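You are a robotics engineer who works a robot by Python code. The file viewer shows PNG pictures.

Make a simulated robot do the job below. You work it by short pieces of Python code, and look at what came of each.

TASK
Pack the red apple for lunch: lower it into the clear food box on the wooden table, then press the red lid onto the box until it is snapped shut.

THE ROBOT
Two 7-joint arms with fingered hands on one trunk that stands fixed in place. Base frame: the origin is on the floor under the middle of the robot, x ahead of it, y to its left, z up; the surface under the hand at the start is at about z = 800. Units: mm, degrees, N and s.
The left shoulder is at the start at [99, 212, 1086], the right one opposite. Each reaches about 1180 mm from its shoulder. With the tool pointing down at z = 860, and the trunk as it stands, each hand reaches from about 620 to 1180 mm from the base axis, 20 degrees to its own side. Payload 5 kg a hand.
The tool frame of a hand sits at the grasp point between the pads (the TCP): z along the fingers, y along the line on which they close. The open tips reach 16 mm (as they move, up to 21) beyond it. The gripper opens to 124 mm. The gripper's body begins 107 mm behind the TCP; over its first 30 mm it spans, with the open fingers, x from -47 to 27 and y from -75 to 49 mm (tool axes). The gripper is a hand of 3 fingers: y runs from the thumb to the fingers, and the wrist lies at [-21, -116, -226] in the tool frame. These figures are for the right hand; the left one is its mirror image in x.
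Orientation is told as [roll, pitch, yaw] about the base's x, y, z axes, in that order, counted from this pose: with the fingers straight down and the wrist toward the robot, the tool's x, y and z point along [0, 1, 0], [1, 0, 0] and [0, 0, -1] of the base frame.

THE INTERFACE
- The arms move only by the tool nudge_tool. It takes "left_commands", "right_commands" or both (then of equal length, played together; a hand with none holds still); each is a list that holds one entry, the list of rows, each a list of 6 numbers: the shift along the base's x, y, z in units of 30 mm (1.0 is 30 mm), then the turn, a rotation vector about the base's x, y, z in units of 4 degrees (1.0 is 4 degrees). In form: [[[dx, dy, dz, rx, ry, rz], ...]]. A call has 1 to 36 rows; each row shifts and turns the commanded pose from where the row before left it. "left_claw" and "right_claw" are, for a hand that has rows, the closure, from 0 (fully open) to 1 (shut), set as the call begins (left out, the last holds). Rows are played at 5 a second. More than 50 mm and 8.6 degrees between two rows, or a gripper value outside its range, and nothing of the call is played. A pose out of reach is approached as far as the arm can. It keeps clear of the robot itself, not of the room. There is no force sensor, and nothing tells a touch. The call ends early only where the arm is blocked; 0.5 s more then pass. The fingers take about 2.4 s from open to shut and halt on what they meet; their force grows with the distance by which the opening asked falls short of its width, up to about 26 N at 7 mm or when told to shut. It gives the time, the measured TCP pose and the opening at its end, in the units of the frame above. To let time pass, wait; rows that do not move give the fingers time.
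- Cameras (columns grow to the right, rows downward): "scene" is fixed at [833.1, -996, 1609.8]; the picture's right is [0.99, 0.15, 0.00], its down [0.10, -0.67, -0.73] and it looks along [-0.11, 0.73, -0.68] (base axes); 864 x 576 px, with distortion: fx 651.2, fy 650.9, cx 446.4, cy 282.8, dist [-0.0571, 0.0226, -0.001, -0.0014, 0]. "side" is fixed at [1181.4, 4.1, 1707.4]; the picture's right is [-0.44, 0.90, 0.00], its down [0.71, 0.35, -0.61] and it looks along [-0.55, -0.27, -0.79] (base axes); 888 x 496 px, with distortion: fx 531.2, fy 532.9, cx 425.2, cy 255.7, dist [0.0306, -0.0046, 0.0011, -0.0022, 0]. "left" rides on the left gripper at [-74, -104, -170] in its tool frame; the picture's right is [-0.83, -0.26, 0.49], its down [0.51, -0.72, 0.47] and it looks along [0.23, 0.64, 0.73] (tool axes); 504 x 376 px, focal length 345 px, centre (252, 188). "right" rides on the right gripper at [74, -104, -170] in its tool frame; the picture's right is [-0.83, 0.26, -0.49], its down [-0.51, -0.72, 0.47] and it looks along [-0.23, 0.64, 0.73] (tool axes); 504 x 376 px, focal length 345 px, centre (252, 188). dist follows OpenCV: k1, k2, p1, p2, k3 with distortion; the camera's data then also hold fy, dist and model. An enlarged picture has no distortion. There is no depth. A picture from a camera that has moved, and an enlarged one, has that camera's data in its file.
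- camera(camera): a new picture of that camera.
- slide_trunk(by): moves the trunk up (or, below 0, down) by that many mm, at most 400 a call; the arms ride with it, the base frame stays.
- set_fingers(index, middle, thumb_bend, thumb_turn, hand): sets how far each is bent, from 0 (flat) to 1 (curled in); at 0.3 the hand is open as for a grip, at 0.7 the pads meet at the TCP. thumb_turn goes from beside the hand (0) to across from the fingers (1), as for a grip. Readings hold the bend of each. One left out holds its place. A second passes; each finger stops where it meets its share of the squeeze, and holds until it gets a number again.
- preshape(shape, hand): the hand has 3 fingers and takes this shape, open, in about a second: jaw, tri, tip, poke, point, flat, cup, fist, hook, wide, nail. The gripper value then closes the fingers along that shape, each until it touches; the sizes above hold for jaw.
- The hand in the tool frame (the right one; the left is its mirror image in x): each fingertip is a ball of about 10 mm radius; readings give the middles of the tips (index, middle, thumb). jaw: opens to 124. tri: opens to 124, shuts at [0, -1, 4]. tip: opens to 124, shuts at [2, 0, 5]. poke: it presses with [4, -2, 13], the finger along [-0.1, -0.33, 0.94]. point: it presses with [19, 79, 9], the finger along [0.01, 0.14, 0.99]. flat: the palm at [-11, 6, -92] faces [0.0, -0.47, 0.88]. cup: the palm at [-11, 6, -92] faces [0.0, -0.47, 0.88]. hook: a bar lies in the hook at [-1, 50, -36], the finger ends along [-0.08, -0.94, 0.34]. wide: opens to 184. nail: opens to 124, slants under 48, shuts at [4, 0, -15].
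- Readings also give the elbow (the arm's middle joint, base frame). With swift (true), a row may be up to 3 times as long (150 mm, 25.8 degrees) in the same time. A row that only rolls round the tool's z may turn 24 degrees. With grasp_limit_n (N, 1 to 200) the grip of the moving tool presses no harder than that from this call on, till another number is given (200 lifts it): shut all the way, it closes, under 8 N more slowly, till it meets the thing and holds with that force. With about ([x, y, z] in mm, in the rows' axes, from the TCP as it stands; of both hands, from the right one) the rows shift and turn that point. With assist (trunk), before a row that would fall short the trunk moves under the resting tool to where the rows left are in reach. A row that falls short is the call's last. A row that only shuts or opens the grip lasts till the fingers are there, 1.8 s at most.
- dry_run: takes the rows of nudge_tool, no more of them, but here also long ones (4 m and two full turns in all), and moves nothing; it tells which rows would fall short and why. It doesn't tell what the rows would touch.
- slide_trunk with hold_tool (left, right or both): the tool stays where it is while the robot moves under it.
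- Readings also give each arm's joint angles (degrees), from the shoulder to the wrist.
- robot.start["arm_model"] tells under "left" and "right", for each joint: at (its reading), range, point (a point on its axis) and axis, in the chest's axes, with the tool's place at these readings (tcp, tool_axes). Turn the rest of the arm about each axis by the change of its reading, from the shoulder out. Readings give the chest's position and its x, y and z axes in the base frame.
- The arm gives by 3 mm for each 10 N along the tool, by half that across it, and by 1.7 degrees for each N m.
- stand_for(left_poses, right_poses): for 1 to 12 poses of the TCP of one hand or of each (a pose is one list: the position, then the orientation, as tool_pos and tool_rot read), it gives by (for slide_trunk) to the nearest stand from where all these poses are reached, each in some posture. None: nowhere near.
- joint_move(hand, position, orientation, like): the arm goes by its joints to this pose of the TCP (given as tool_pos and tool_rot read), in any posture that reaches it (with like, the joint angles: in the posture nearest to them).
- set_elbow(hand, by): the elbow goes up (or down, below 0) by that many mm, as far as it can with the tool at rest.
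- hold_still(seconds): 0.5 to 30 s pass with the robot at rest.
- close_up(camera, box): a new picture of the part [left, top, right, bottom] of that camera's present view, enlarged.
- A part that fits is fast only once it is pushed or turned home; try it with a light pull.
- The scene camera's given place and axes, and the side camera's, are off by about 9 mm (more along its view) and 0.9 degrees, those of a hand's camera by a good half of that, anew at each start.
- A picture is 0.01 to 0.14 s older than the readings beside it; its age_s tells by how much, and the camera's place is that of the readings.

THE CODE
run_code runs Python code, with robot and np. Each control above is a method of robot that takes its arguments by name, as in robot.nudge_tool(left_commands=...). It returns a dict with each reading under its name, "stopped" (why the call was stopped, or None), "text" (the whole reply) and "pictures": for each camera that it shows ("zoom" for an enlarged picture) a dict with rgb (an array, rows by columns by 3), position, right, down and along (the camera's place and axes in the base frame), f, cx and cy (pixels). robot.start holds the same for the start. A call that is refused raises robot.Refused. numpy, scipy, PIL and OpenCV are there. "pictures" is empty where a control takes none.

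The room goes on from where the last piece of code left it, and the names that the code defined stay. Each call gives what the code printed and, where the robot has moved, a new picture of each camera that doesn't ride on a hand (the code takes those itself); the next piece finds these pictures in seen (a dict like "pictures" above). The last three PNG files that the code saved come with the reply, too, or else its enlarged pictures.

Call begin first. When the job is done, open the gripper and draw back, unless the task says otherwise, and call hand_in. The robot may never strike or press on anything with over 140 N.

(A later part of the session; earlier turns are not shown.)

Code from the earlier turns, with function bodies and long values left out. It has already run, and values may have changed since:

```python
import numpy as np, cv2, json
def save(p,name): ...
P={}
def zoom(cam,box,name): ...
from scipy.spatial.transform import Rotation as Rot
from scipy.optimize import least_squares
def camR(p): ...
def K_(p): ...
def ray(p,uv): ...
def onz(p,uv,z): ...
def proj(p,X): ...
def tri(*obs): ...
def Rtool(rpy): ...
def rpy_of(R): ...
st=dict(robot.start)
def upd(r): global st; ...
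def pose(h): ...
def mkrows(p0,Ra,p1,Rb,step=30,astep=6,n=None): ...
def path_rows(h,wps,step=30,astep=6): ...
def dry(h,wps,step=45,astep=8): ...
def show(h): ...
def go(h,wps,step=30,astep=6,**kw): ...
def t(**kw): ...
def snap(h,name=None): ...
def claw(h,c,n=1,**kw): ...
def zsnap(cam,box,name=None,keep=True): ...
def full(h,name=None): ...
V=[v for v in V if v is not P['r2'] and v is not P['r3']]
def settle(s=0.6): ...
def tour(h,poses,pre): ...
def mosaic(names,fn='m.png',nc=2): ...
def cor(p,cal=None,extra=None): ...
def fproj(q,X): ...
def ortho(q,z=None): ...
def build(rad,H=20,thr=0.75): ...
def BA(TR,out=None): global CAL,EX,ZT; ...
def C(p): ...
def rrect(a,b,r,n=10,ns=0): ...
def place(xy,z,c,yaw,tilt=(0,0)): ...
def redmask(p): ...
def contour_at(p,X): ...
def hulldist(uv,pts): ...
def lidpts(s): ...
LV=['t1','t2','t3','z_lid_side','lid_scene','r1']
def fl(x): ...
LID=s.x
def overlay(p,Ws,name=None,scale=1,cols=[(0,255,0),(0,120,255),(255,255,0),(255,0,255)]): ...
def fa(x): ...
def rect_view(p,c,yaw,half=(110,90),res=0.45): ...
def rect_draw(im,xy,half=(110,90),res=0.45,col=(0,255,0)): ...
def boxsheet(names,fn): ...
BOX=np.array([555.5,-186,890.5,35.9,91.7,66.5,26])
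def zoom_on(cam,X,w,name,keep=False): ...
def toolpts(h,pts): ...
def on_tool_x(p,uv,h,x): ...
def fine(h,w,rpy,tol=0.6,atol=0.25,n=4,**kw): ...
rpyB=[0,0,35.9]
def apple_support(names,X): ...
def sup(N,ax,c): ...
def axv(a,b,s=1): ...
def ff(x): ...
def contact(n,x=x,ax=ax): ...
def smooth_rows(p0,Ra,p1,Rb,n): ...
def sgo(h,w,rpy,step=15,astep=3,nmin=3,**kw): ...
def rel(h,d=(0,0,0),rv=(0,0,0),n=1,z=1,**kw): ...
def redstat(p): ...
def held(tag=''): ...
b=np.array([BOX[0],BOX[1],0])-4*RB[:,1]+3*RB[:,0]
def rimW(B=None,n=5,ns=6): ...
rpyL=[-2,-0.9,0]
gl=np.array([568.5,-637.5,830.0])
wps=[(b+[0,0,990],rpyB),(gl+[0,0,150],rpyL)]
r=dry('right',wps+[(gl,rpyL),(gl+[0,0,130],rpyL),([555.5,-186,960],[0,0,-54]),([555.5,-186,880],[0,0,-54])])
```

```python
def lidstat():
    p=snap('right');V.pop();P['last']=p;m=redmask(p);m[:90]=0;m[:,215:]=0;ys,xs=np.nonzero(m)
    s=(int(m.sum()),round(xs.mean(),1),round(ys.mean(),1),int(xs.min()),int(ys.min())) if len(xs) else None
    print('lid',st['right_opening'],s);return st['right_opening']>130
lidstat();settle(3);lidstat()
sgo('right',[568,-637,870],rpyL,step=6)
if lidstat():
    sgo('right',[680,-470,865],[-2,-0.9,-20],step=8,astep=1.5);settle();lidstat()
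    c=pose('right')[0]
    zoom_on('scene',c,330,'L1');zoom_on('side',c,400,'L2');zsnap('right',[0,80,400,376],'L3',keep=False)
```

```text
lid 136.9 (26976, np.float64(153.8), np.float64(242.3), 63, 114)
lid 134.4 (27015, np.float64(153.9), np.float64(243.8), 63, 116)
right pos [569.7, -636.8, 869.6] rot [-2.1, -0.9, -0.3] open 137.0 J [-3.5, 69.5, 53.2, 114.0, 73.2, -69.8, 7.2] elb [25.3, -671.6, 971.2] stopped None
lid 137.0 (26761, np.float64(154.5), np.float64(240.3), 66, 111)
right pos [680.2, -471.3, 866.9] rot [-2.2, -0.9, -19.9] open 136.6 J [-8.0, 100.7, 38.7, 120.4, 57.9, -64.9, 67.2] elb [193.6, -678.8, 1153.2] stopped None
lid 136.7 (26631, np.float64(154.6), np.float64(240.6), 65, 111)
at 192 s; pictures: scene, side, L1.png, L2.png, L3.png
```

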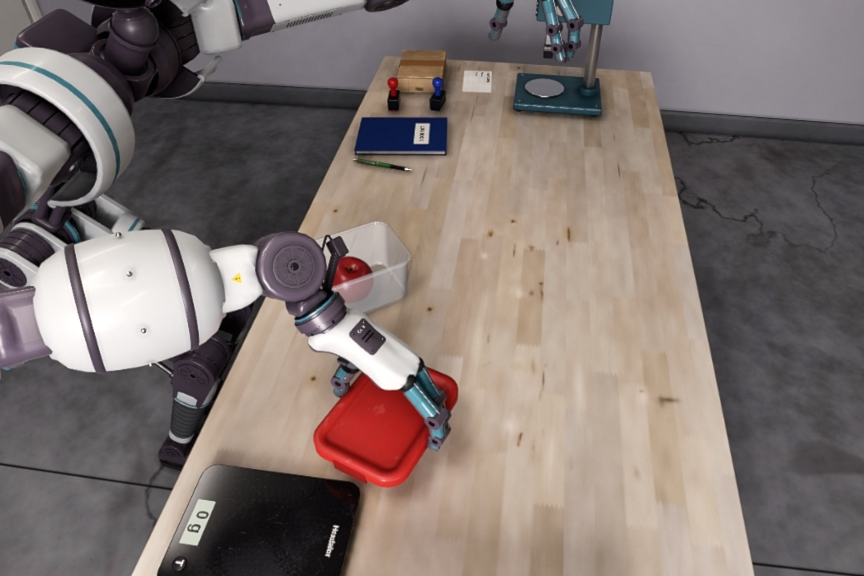

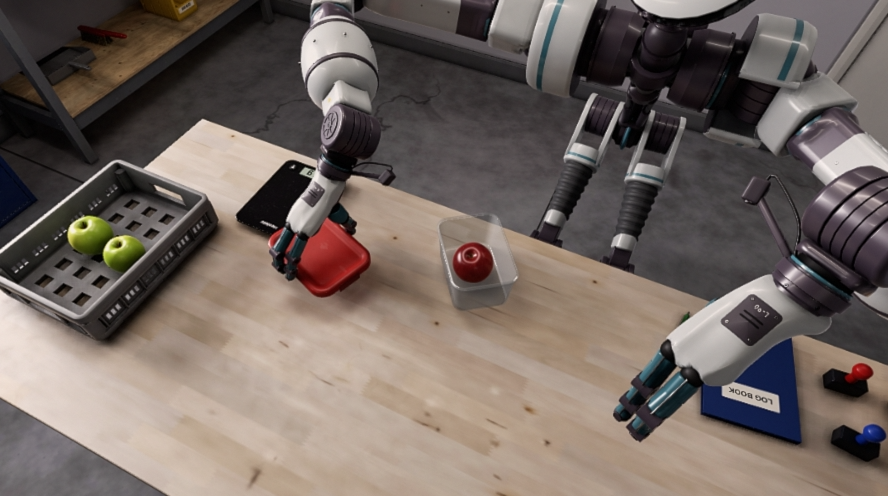

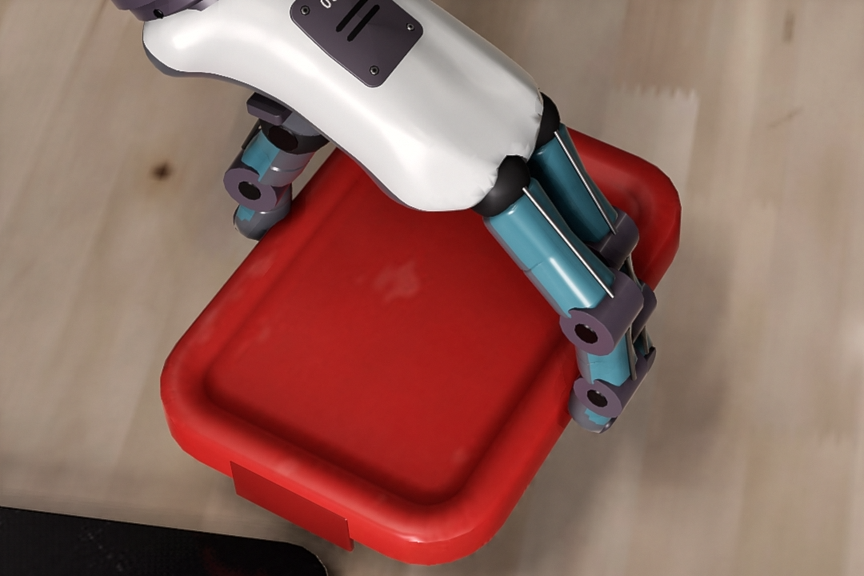

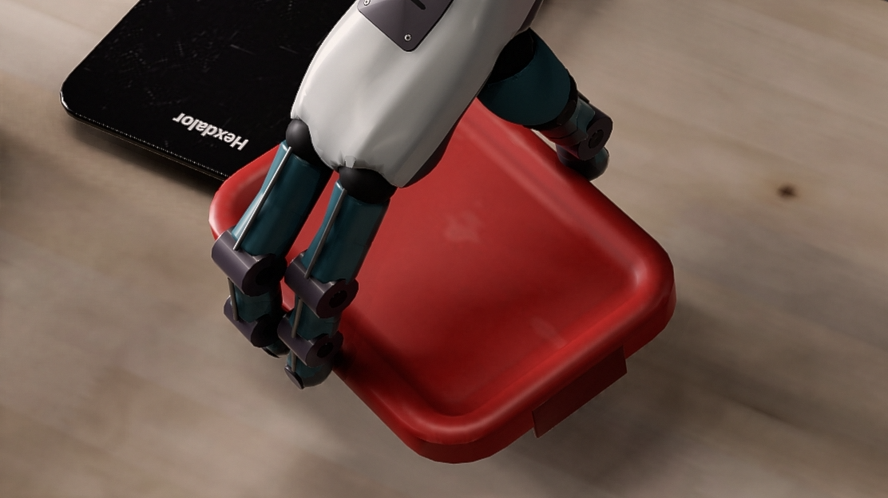

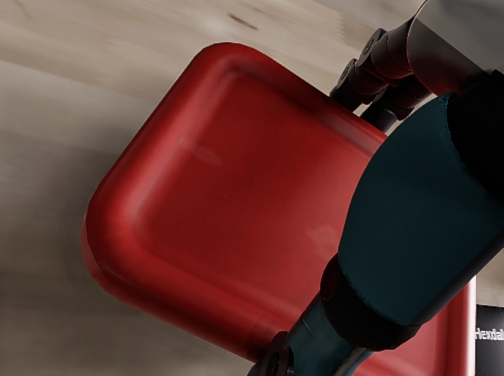

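```python
from scipy.ndimage import map_coordinates
def red_edges(p,step=3):
    a=np.asarray(p['rgb']).astype(np.float32);m=redmask(p)
    m=cv2.morphologyEx(m,cv2.MORPH_OPEN,np.ones((3,3),np.uint8))
    cs,_=cv2.findContours(m,cv2.RETR_EXTERNAL,cv2.CHAIN_APPROX_NONE);h,w=m.shape;out=[]
    f=cv2.GaussianBlur(a[...,0]-0.5*(a[...,1]+a[...,2])-0.15*a.mean(2),(0,0),0.7)
    for c in cs:
        if len(c)<60: continue
        c=c[:,0].astype(float);tg=np.roll(c,-4,0)-np.roll(c,4,0);tg/=np.linalg.norm(tg,axis=1)[:,None]+1e-9;n=np.c_[-tg[:,1],tg[:,0]]
        k=(c[:,0]>4)&(c[:,0]<w-5)&(c[:,1]>4)&(c[:,1]<h-5);c=c[k][::step];n=n[k][::step]
        s=np.arange(-3,3.01,.25);pts=c[:,None]+s[None,:,None]*n[:,None]
        pr=map_coordinates(f,[pts[...,1],pts[...,0]],order=1);g=np.abs(np.gradient(pr,axis=1))**3
        out.append(c+n*((g*s).sum(1)/(g.sum(1)+1e-9))[:,None])
    return np.vstack(out)
def lidW(x,shape): 
    L=lidpts(shape);return place(L[:,:2],L[:,2],x[:3],x[3],x[4:6])
def tabW(x,shape):
    a,b,r,h,f=shape;out=[]
    for s in(1,-1):
        T=np.array([[s*(a+d),y,z] for d in(-1,3) for y in(-27,27) for z in(-6,-h-9)]);out.append(place(T[:,:2],T[:,2],x[:3],x[3],x[4:6]))
    return out
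def lid_sel(n,x,shape,tol):
    p=P[n] if isinstance(n,str) else n;q=C(p);e=red_edges(p);sc=np.linalg.norm(x[:3]-q['position'])/q['f']
    d=hulldist(fproj(q,lidW(x,shape)),e)*sc;k=np.abs(d)<tol
    for T in tabW(x,shape): k&=hulldist(fproj(q,T),e)*sc>0.8
    return q,e[k],sc
def fitlid(names,x0,shape=None,tols=(6,2.5,1.5),verbose=True):
    shape=SH if shape is None else shape;x=np.array(x0,float)
    for tol in tols:
        Dt=[lid_sel(n,x,shape,tol) for n in names]
        f=lambda x:np.concatenate([hulldist(fproj(q,lidW(x,shape)),e)*sc for q,e,sc in Dt])
        s=least_squares(f,x,loss='cauchy',f_scale=0.5);x=s.x
    if verbose: print('lid',x,'res',np.median(np.abs(s.fun)).round(2),[len(d[1]) for d in Dt])
    return x
SH=LID[4:].copy()
c,R=pose('right')
XL=fitlid(['L1','L2','L3'],[c[0],c[1]-2,c[2]+8,70,0,0])
XS=np.r_[LID[:4],0,0]
for tol in(2,1.5):
    D1=[lid_sel(n,XS,SH,tol) for n in LV];D2=[lid_sel(n,XL,SH,tol) for n in['L1','L2','L3']]
    f=lambda x:np.concatenate([hulldist(fproj(q,lidW(np.r_[x[:4],0,0],x[10:])),e)*sc for q,e,sc in D1]+[hulldist(fproj(q,lidW(x[4:10],x[10:])),e)*sc for q,e,sc in D2])
    s=least_squares(f,np.r_[XS[:4],XL,SH],loss='cauchy',f_scale=0.5);XS=np.r_[s.x[:4],0,0];XL=s.x[4:10];SH=s.x[10:]
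print(XS,XL,SH,np.median(np.abs(s.fun)))
def lidR(x): return Rot.from_rotvec([x[4],x[5],0],degrees=True).as_matrix()@Rot.from_euler('z',x[3],degrees=True).as_matrix()
def lidring(x,z=None,ins=0):
    return place(rrect(SH[0]-ins,SH[1]-ins,SH[2]-ins,n=5,ns=6)[0],-SH[3] if z is None else z,x[:3],x[3],x[4:6])
print('in hand',(XL[:3]-c)@R,R.T@lidR(XL))
for n in['L1','L2']: overlay(n,[lidring(XL),lidring(XL,0,SH[4])],n+'o.png')
print('mark now',tri((C('L1'),(398,280)),(C('L2'),(463,226)),(C('L3'),(323,238))),'pred',(np.array([555.17,-641.41,831.59])-XS[:3])@lidR(XS)@lidR(XL).T+XL[:3])
```

```text
lid [ 678.17 -473.81  872.29   69.34    0.2    -0.35] res 0.3 [254, 158, 153]
[ 568.55 -640.46  835.48   90.      0.      0.  ] [ 678.4  -474.05  871.15   69.86   -0.48    0.12] [94.57 69.71 29.44 16.92  2.97] 0.19881580371400015
in hand [-3.13 -0.67 -4.04] [[ 1.    0.01 -0.03]
 [ 0.01 -1.    0.01]
 [-0.03 -0.02 -1.  ]]
mark now (array([ 666.11, -470.09,  868.51]), [0.8, 0.9, 1.5]) pred [ 665.5  -470.36  867.25]
at 192 s; pictures: L1o.png, L2o.png
```

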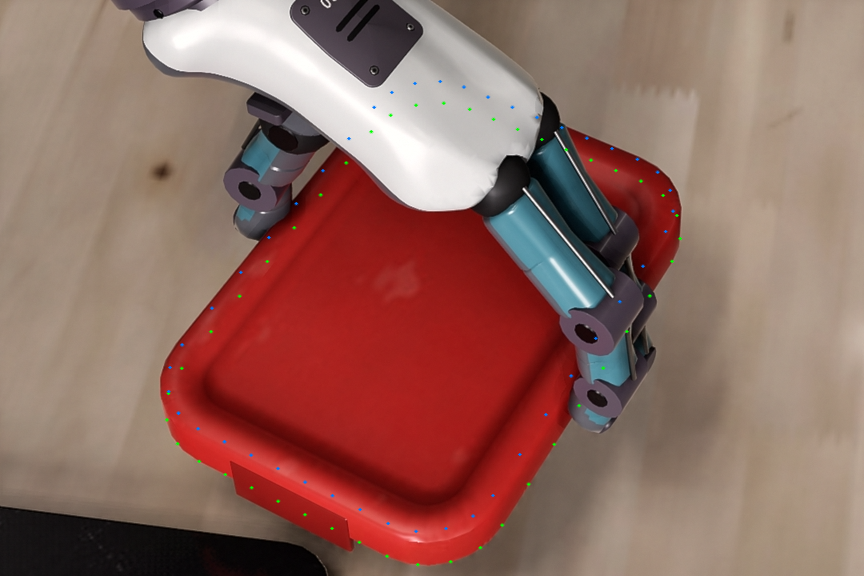

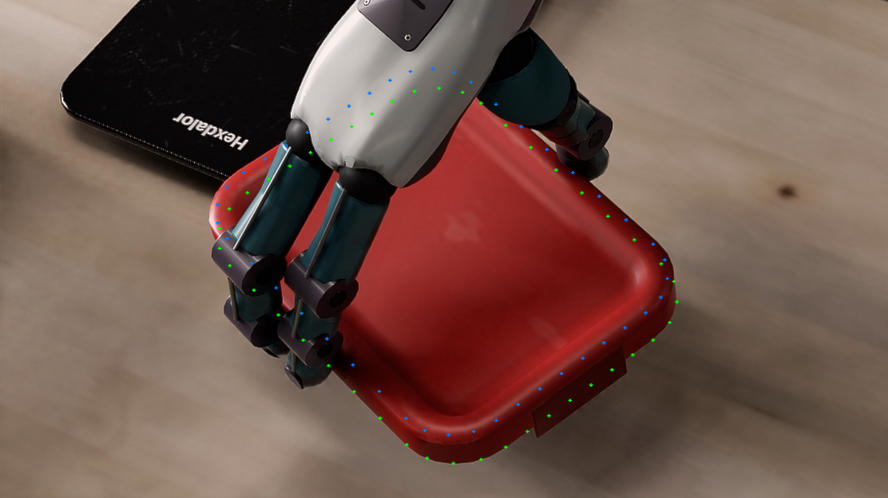

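```python
zoom_on('side',[555,-186,870],330,'B1')
def tube(B,rho):
    L=[]
    for th in np.linspace(-np.pi/2,np.pi/2,9):
        i=rho*(1-np.cos(th));xy,_=rrect(B[4]-i,B[5]-i,B[6]-i);L.append(np.c_[xy,np.full(len(xy),rho*np.sin(th))])
    L=np.vstack(L);return place(L[:,:2],L[:,2],B[:3],B[3])
def box_edges(n,B,rho,rng=2.0):
    q=C(n);a=cv2.GaussianBlur(np.asarray(q['rgb']).astype(np.float32),(0,0),0.6);h,w=a.shape[:2]
    sc=np.linalg.norm(B[:3]-q['position'])/q['f']
    uv=fproj(q,tube(B,rho));H=cv2.convexHull(uv.astype(np.float32))[:,0].astype(float)
    seg=np.linalg.norm(np.roll(H,-1,0)-H,axis=1);cs=np.r_[0,np.cumsum(seg)];ss=np.arange(0,cs[-1],0.7/sc);Hc=np.vstack([H,H[:1]])
    c=np.c_[np.interp(ss,cs,Hc[:,0]),np.interp(ss,cs,Hc[:,1])];tg=np.roll(c,-2,0)-np.roll(c,2,0);tg/=np.linalg.norm(tg,axis=1)[:,None];nn=np.c_[-tg[:,1],tg[:,0]];nn*=np.sign(((c-c.mean(0))*nn).sum(1))[:,None]
    s=np.arange(-rng,rng+.01,.1)/sc;pts=c[:,None]+s[None,:,None]*nn[:,None]
    pr=np.stack([map_coordinates(a[...,k],[pts[...,1],pts[...,0]],order=1) for k in range(3)],-1)
    from scipy.ndimage import uniform_filter1d
    pr=uniform_filter1d(pr,9,axis=0,mode='wrap')
    ch=(pr[...,0]-pr[...,2])/(pr.sum(-1)+1)   # wood is more saturated than the rim
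    g=np.gradient(ch,axis=1);k=g.argmax(1);wgt=np.clip(g-0.6*g.max(1,keepdims=True),0,None)
    off=(wgt*s).sum(1)/(wgt.sum(1)+1e-12);e=c+nn*off[:,None]
    bot=fproj(q,place(rrect(B[4]-9,B[5]-9,20)[0],801-B[2],B[:3],B[3]));body=np.vstack([bot,fproj(q,place(rrect(B[4]-3,B[5]-3,23)[0],-3,B[:3],B[3]))])
    ok=(k>2)&(k<len(s)-3)&(ch[:,-3:].mean(1)-ch.min(1)>0.015)&(c[:,0]>8)&(c[:,0]<w-8)&(c[:,1]>8)&(c[:,1]<h-8)&(hulldist(body,c)*sc>1.0)&(ch[:,-3:].mean(1)>0.05)
    return q,e[ok][::4],sc
def fitbox(names,B,rho=2.2,free=True):
    B=B.copy()
    for it in range(3):
        Dt=[box_edges(n,B,rho) for n in names]
        mk=(lambda x:(x[:7],x[7])) if free else (lambda x:(np.r_[x[0],x[1],B[2],x[2],B[4:]],rho))
        f=lambda x:np.concatenate([hulldist(fproj(q,tube(*mk(x))),e)*sc for q,e,sc in Dt if len(e)])
        s=least_squares(f,np.r_[B,rho] if free else B[[0,1,3]],loss='cauchy',f_scale=0.4);B,rho=mk(s.x)
    print('box',B,round(rho,2),np.median(np.abs(s.fun)).round(2),[len(d[1]) for d in Dt]);return B,rho
BOX2,RHO=fitbox(['B1','box_side','box_scene','r3z','s0','s1','s2','u1','u2','u3'],BOX)
for ns in(['B1'],['box_side'],['box_scene'],['h2' ],['r3z'],['s0'],['s1'],['s2'],['u1','u2','u3']):
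    if ns==['h2']: continue
    print(ns,end=' ');fitbox(ns,BOX2,RHO,False)
```

```text
box [ 555.41 -185.67  889.32   36.26   91.16   66.26   25.72] 4.06 0.19 [70, 67, 99, 182, 153, 198, 134, 34, 92, 5]
['B1'] box [ 555.16 -186.03  889.32   36.36   91.16   66.26   25.72] 4.06 0.05 [70]
['box_side'] box [ 555.24 -186.14  889.32   36.34   91.16   66.26   25.72] 4.06 0.09 [68]
['box_scene'] box [ 555.5  -185.55  889.32   36.3    91.16   66.26   25.72] 4.06 0.05 [99]
['r3z'] box [ 555.23 -185.67  889.32   36.22   91.16   66.26   25.72] 4.06 0.11 [179]
['s0'] box [ 555.23 -185.79  889.32   36.31   91.16   66.26   25.72] 4.06 0.2 [152]
['s1'] box [ 555.56 -185.78  889.32   36.38   91.16   66.26   25.72] 4.06 0.11 [202]
['s2'] box [ 555.48 -185.36  889.32   36.25   91.16   66.26   25.72] 4.06 0.17 [134]
['u1', 'u2', 'u3'] box [ 555.5  -185.73  889.32   36.39   91.16   66.26   25.72] 4.06 0.2 [35, 94, 6]
at 192 s; pictures: B1.png
```

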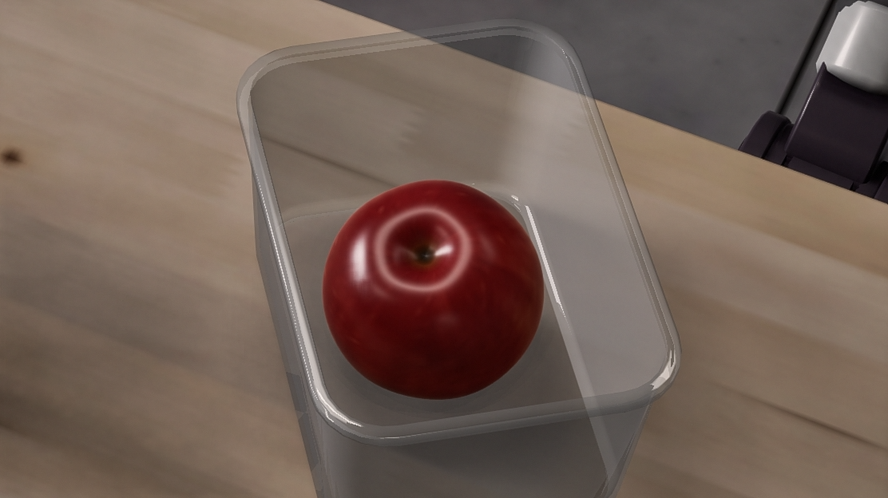

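```python
BOX=np.array([555.4,-185.8,889.3,36.3,91.16,66.26,25.7])
def inhand(x):
    c,R=pose('right');return (x[:3]-c)@R,R.T@lidR(x)
IH=inhand(XL)
def tcp_for(x,IH=None):
    t_,Rr=globals()['IH'] if IH is None else IH
    R=lidR(x)@Rr.T;return x[:3]-R@t_,rpy_of(R)
def lid_pred():
    c,R=pose('right');Rl=R@IH[1];n=Rl[:,2];rv=np.cross([0,0,1],n);rv=np.degrees(rv/np.linalg.norm(rv)*np.arcsin(np.linalg.norm(rv)))
    Ry=Rot.from_rotvec(rv,degrees=True).as_matrix().T@Rl
    return np.r_[c+R@IH[0],np.degrees(np.arctan2(Ry[1,0],Ry[0,0])),rv[:2]]
def T(z): return np.array([BOX[0],BOX[1],z,BOX[3],0,0])
w,ry=tcp_for(T(950));print(w,ry)
w1=[660,-400,950];r1=[-2,-0.9,-35]
r=dry('right',[(w1,r1),(w,ry),(w-[0,0,70],ry)])
if 'every row' in r['text']:
    sgo('right',w1,r1,step=8,astep=1.5)
    if lidstat():
        sgo('right',w,ry,step=8,astep=1.5);settle();lidstat();print(lid_pred())
        c=lid_pred()[:3]-[0,0,30]
        zoom_on('scene',c,330,'L1');zoom_on('side',c,420,'L2');zsnap('right',[0,80,400,376],'L3',keep=False)
        XL=fitlid(['L1','L2','L3'],lid_pred())
```

```text
[ 558.25 -184.59  945.88] [ -1.71  -0.85 -53.37]
11 every row is in reach
right fingertips at the last pose, as now bent (base frame): [[611.0, -241.0, 877.0], [591.0, -255.0, 875.0], [512.0, -122.0, 875.0]]
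right pos [659.4, -399.0, 946.9] rot [-1.8, -1.0, -35.2] open 136.0 J [-5.2, 110.4, 44.7, 126.3, 65.1, -82.2, 89.3] elb [240.2, -654.2, 1219.0] stopped None
lid 136.0 (26077, np.float64(155.3), np.float64(240.2), 67, 112)
right pos [558.9, -184.3, 947.3] rot [-1.8, -1.0, -53.5] open 135.0 J [-11.6, 139.8, 56.2, 137.4, 86.3, -95.6, 140.1] elb [394.6, -496.9, 1341.4] stopped None
lid 135.0 (24825, np.float64(152.8), np.float64(242.7), 66, 115)
[ 556.05 -185.5   951.53   36.17   -0.09    0.04]
lid [ 554.41 -186.09  953.24   36.42   -0.99    2.08] res 0.17 [257, 157, 173]
at 202 s; pictures: scene, side, L1.png, L2.png, L3.png
```

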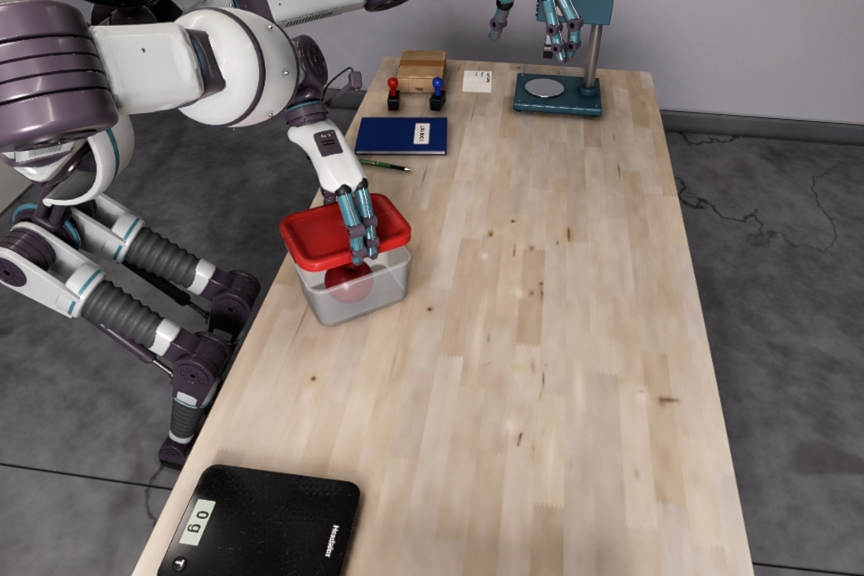

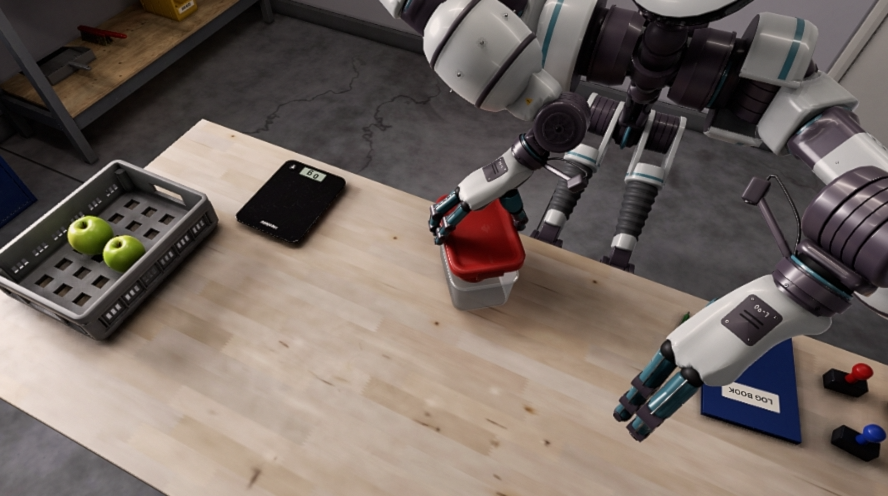

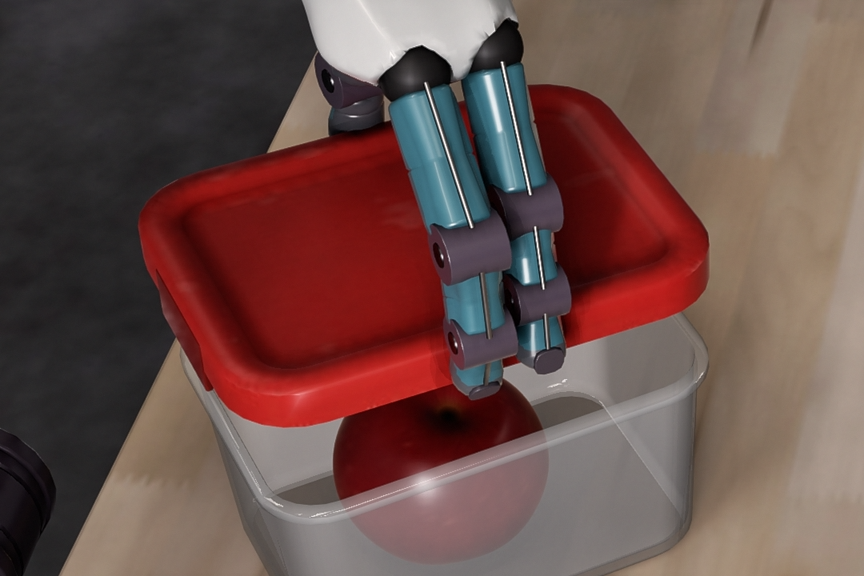

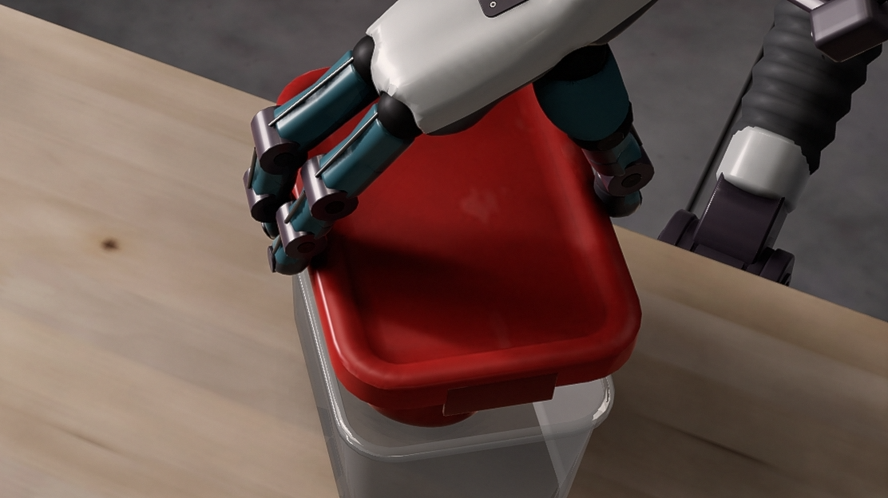

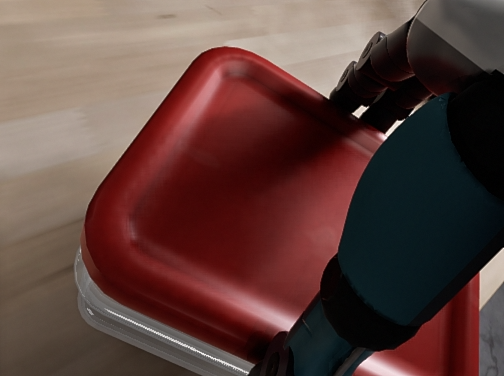

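```python
def measure(extra=()):
    global XL,IH
    x0=lid_pred();c=x0[:3]-[0,0,20]
    zoom_on('scene',c,300,'L1');zoom_on('side',c,400,'L2');zsnap('right',[0,80,400,376],'L3',keep=False)
    XL=fitlid(['L1','L2','L3']+list(extra),x0,tols=(4,2,1.2));IH=inhand(XL)
    a=np.radians(BOX[3]);d=XL[:2]-BOX[:2];print('err long/short',np.array([d@[np.cos(a),np.sin(a)],d@[-np.sin(a),np.cos(a)]]),'yaw',round(XL[3]-BOX[3],2),'inhand',IH[0])
IH=inhand(XL)
w,ry=tcp_for(T(920));sgo('right',w,ry,step=6,astep=0.8);measure()
```

```text
right pos [561.0, -183.5, 915.4] rot [0.3, -1.3, -53.5] open 135.0 J [-14.2, 140.5, 53.8, 138.8, 81.2, -93.6, 144.5] elb [404.2, -493.3, 1329.4] stopped None
lid [ 556.17 -185.82  919.95   36.59   -0.11    0.31] res 0.2 [313, 182, 172]
err long/short [ 0.6  -0.47] yaw 0.29 inhand [-5.24 -0.9  -4.6 ]
at 204 s; pictures: scene, side, L1.png, L2.png, L3.png
```

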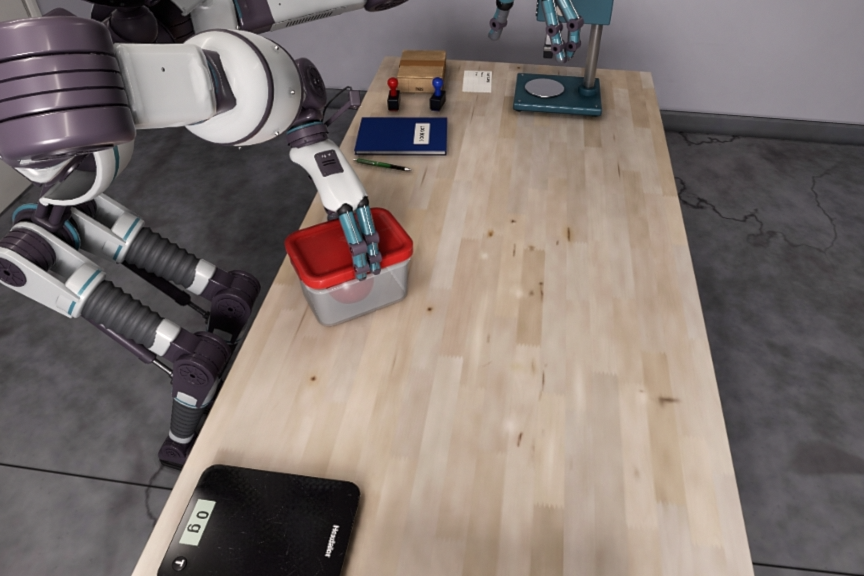

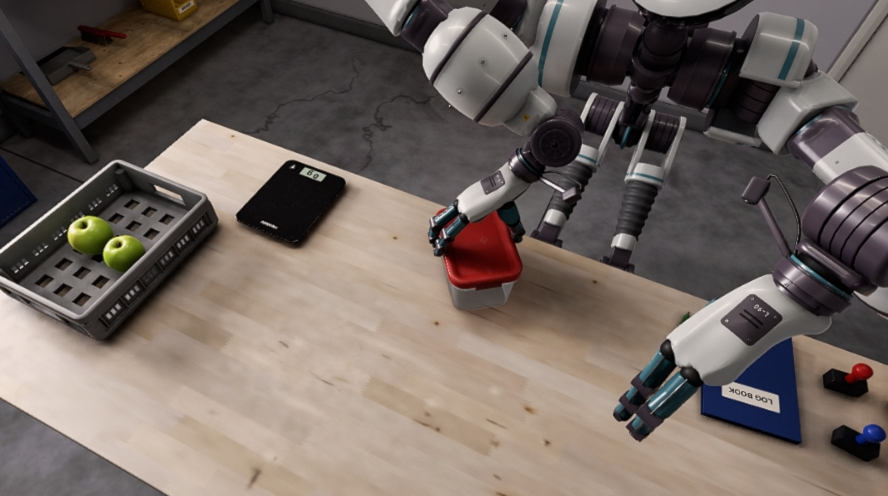

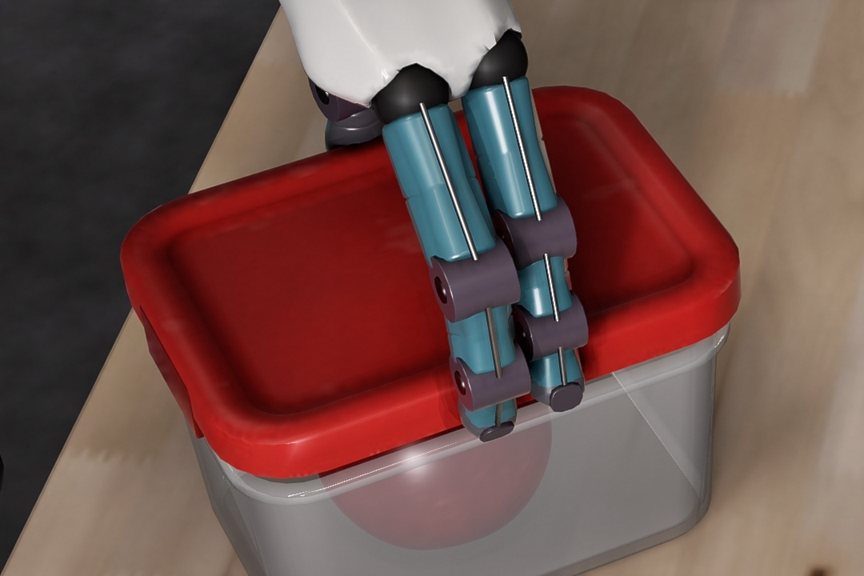

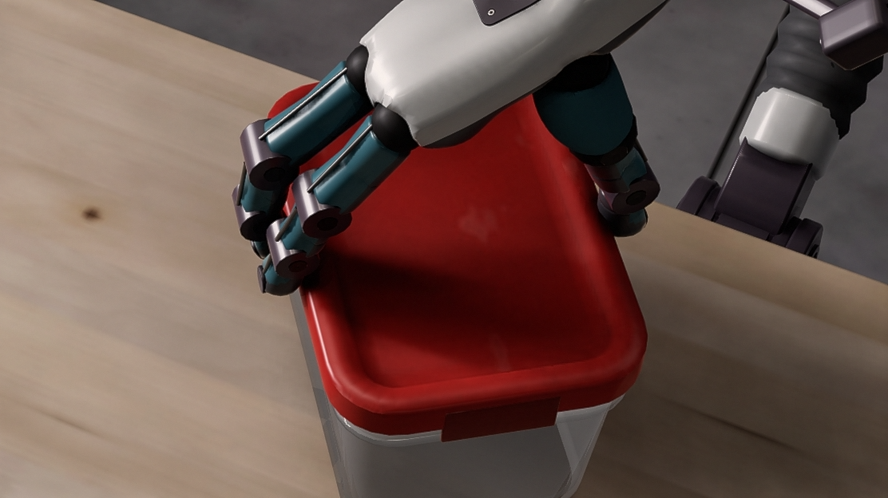

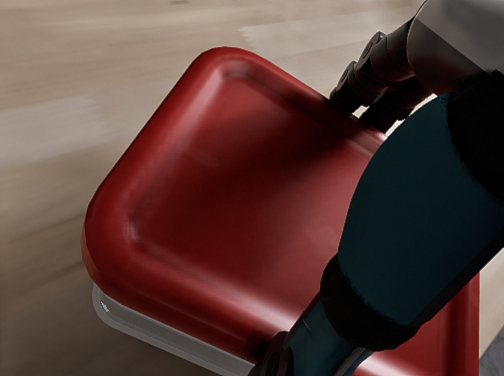

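```python
def step_to(z,n=3,gain=1.0):
    d=np.r_[gain*(BOX[:2]-XL[:2]),z-XL[2]];rv=gain*np.array([-XL[4],-XL[5],BOX[3]-XL[3]])
    rel('right',d,rv,n=n);measure()
step_to(912)
step_to(906,gain=0.7)
```

```text
right pos [559.9, -185.8, 906.9] rot [0.7, -1.6, -53.5] open 135.5 J [-15.1, 140.2, 54.0, 139.4, 80.1, -94.0, 145.5] elb [408.9, -497.8, 1321.7] stopped None
lid [ 555.73 -186.07  912.35   35.89   -0.13   -0.19] res 0.12 [313, 181, 165]
err long/short [ 0.11 -0.41] yaw -0.41 inhand [-3.45 -2.11 -5.55]
right pos [560.0, -183.5, 901.5] rot [0.9, -1.3, -53.4] open 135.2 J [-15.6, 140.1, 53.6, 139.5, 79.3, -93.4, 145.9] elb [411.9, -496.9, 1316.3] stopped None
lid [ 555.2  -185.75  905.7    36.31    0.24    0.05] res 0.18 [316, 179, 168]
err long/short [-0.14  0.16] yaw 0.01 inhand [-5.13 -0.96 -4.31]
at 206 s; pictures: scene, side, L1.png, L2.png, L3.png
```

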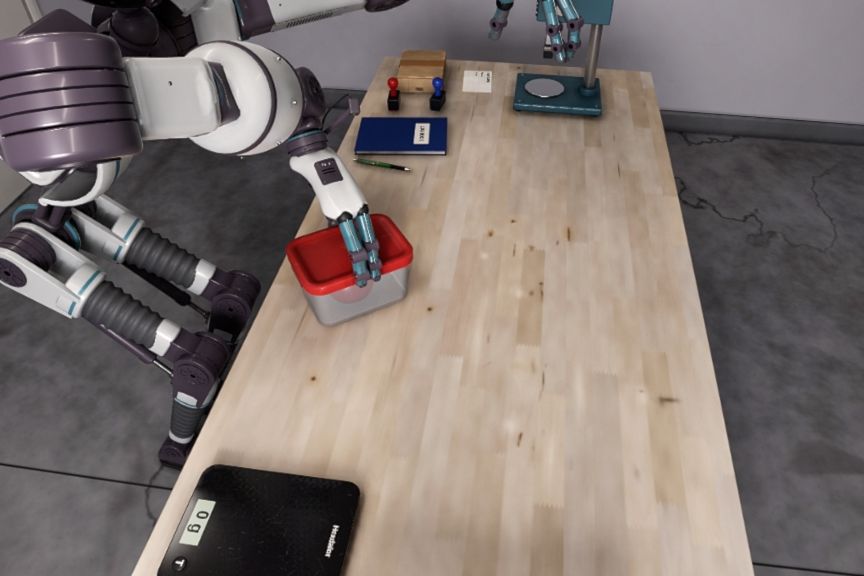

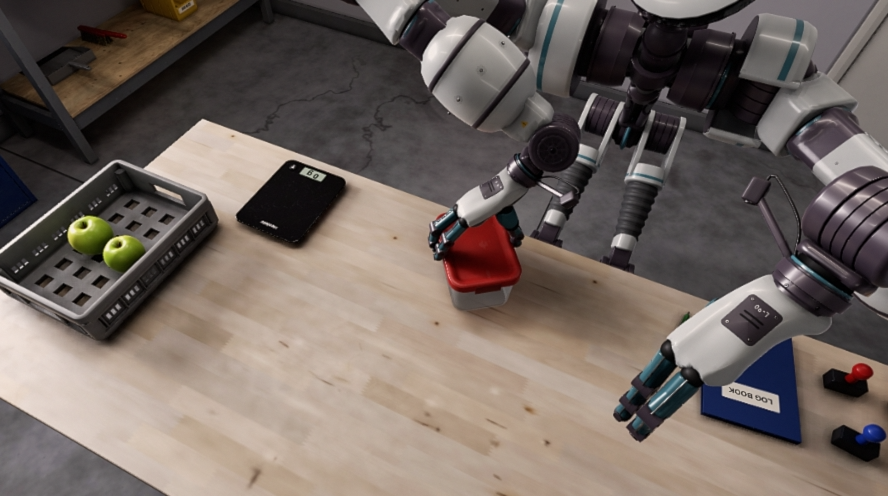

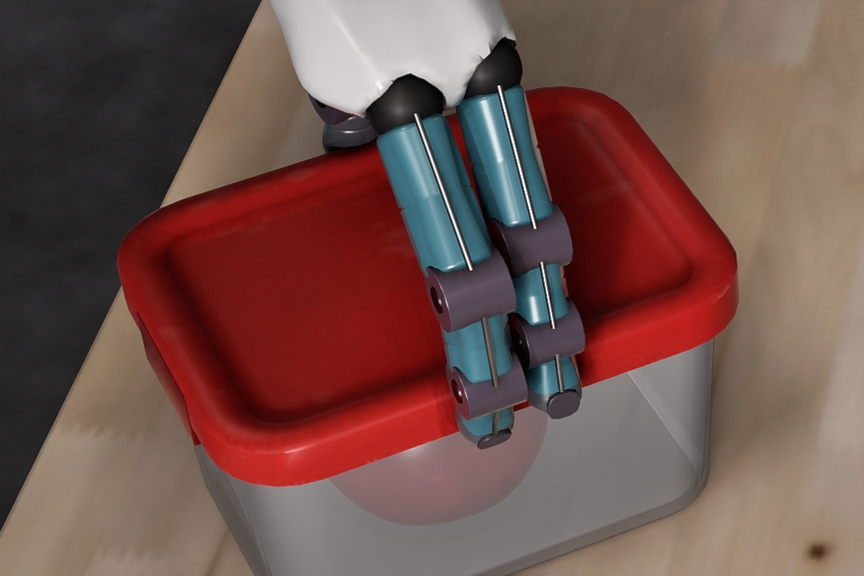

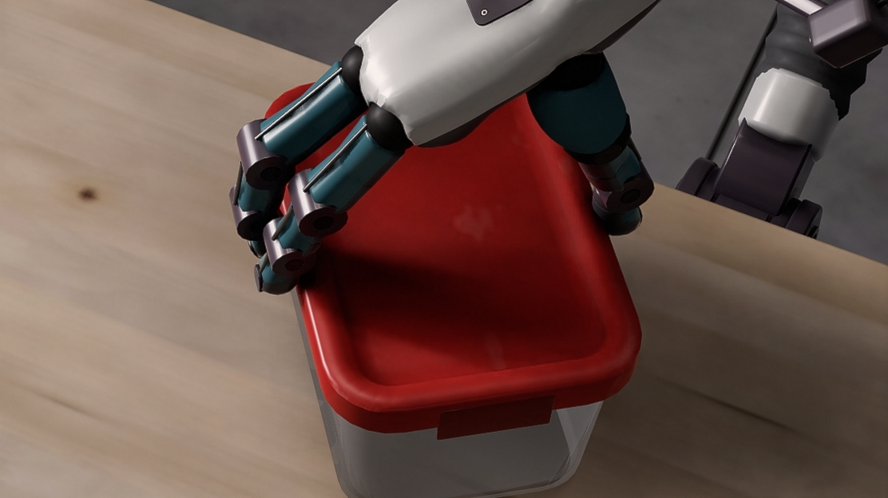

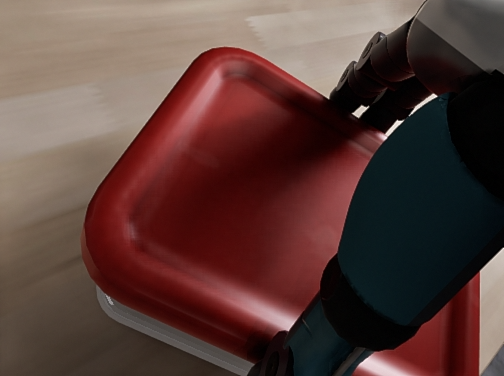

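```python
for i in range(4):
    z0=XL[2];rel('right',(0,0,-3),n=2);measure();print(st['right_fingertips'])
    if z0-XL[2]<1.2: break
```

```text
right pos [558.6, -184.2, 897.7] rot [0.9, -1.3, -53.4] open 135.2 J [-16.0, 140.4, 53.4, 139.5, 79.0, -93.2, 146.4] elb [415.3, -495.9, 1314.9] stopped None
lid [ 555.12 -185.32  902.07   36.35    0.02    0.2 ] res 0.11 [315, 182, 144]
err long/short [0.06 0.56] yaw 0.05 inhand [-3.39 -1.08 -4.45]
[[7.8, 77.6, -0.7], [-15.1, 77.1, 3.1], [-0.3, -78.0, -0.4]]
right pos [559.2, -183.4, 893.9] rot [0.9, -1.3, -53.4] open 135.2 J [-16.1, 140.4, 53.2, 139.5, 78.8, -93.1, 146.5] elb [415.3, -495.9, 1314.9] stopped None
lid [ 554.75 -185.27  900.13   36.25    0.19    0.04] res 0.13 [318, 183, 149]
err long/short [-0.21  0.81] yaw -0.05 inhand [-4.58 -1.01 -6.33]
[[7.8, 77.6, -0.7], [-15.1, 77.1, 3.1], [-0.3, -78.0, -0.4]]
right pos [559.3, -184.1, 894.1] rot [0.9, -1.4, -53.5] open 135.3 J [-16.3, 140.6, 53.1, 139.6, 78.5, -93.2, 146.8] elb [416.0, -495.1, 1314.1] stopped None
lid [ 554.59 -185.25  898.98   36.2    -0.15    0.04] res 0.12 [313, 180, 163]
err long/short [-0.33  0.93] yaw -0.1 inhand [-4.39 -1.76 -4.99]
[[7.8, 77.6, -0.7], [-15.1, 77.1, 3.1], [-0.3, -78.0, -0.4]]
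at 208 s; pictures: scene, side, L1.png, L2.png, L3.png
```

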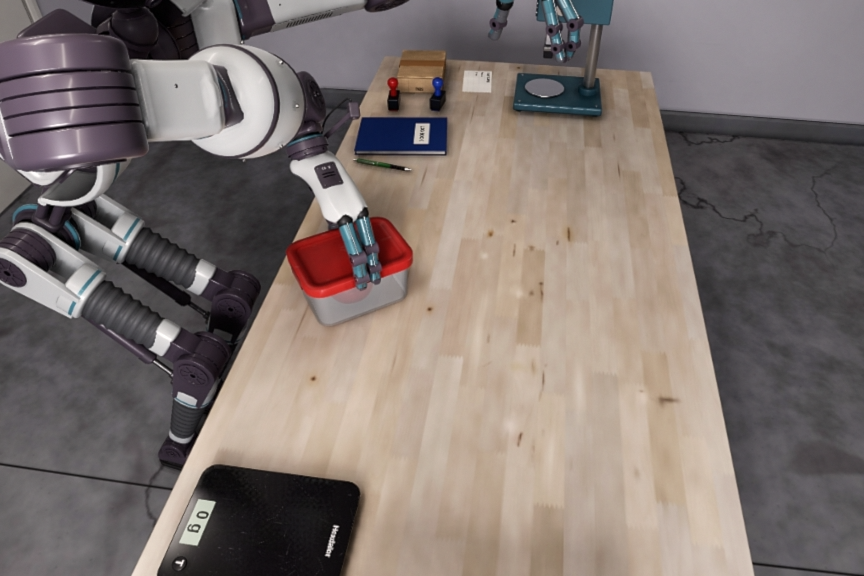

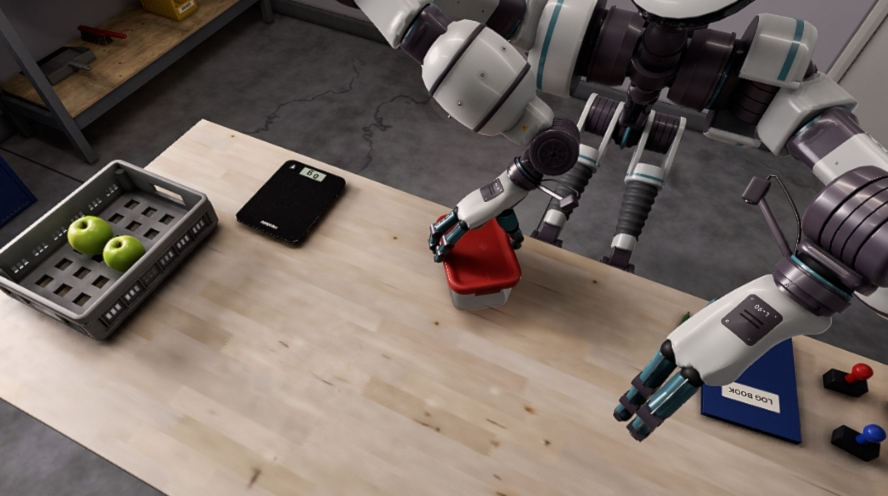

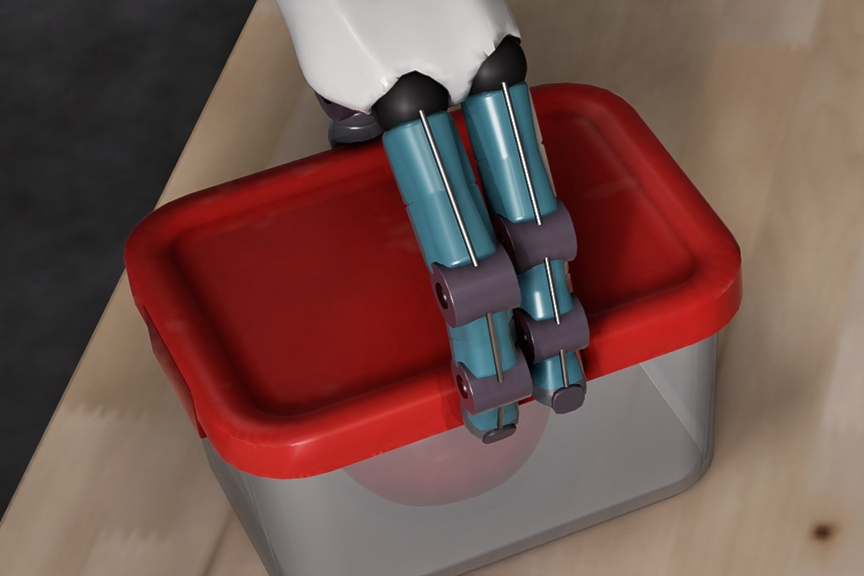

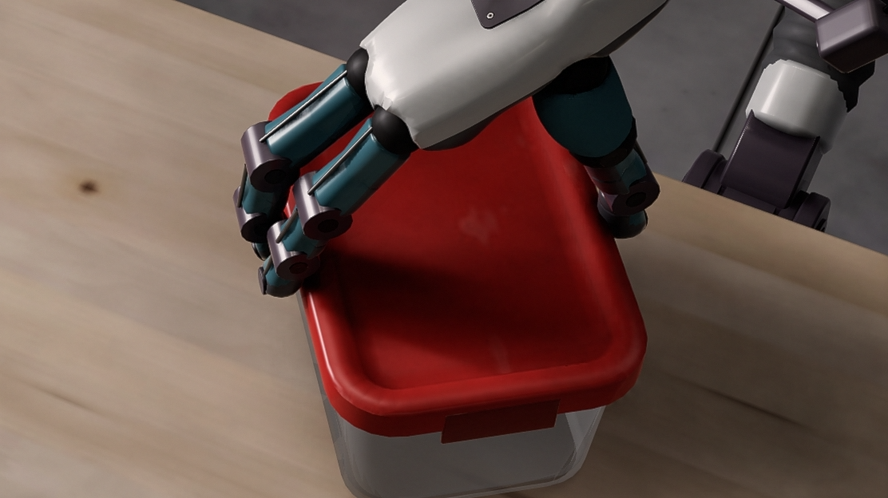

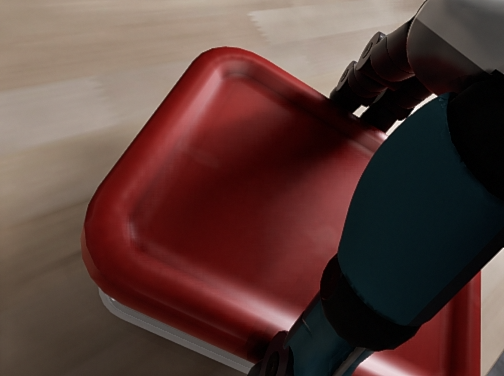

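```python
rel('right',(0,0,1.5))
claw('right',0.08,4)
rel('right',(0,0,90),n=8)
def measure_free(tag=''):
    global XL
    c=np.array([555,-186,875.])
    zoom_on('scene',c,300,'L1');zoom_on('side',c,400,'L2')
    XL=fitlid(['L1','L2'],XL,tols=(4,2,1.2));return XL.copy()
REST=measure_free();P['rest1']=P['L1'];P['rest2']=P['L2']
for sh in['fist','poke']:
    r=upd(robot.preshape(shape=sh,hand='right'));print(sh,st['right_bend'],st['right_fingertips'])
    zoom_on('side',pose('right')[0]+[0,0,30],420,'sh_'+sh)
mosaic(['sh_fist','sh_poke'],'m.png',nc=1);mosaic(['L1'],'m1.png',nc=1);mosaic(['L2'],'m2.png',nc=1)
```

```text
right pos [559.2, -184.1, 894.4] rot [0.9, -1.4, -53.5] open 135.3 J [-16.2, 140.6, 53.1, 139.6, 78.6, -93.2, 146.8] elb [417.2, -494.1, 1316.4] stopped None
0.08 168.9 [0.2, 0.2, 0.0, 1.0] [[9.2, 94.2, -12.2], [-15.5, 94.2, -10.4], [0.1, -96.6, -12.4]] 210.7
right pos [558.5, -183.9, 983.4] rot [1.0, -1.2, -53.5] open 168.9 J [-6.8, 138.0, 58.3, 137.3, 89.2, -96.3, 138.2] elb [368.9, -509.8, 1349.4] stopped None
lid [ 554.85 -185.5   899.39   36.28   -0.11   -0.03] res 0.05 [359, 297]
fist [0.97, 0.97, 0.89, 0.65] [[9.3, -8.1, -64.1], [-13.8, -9.7, -63.4], [27.4, 25.8, -22.4]]
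poke [0.68, 0.92, 1.0, 0.94] [[3.5, 6.3, 6.0], [-12.9, -4.8, -53.9], [12.7, -1.7, -45.1]]
at 216 s; pictures: scene, side, m.png, m1.png, m2.png
```

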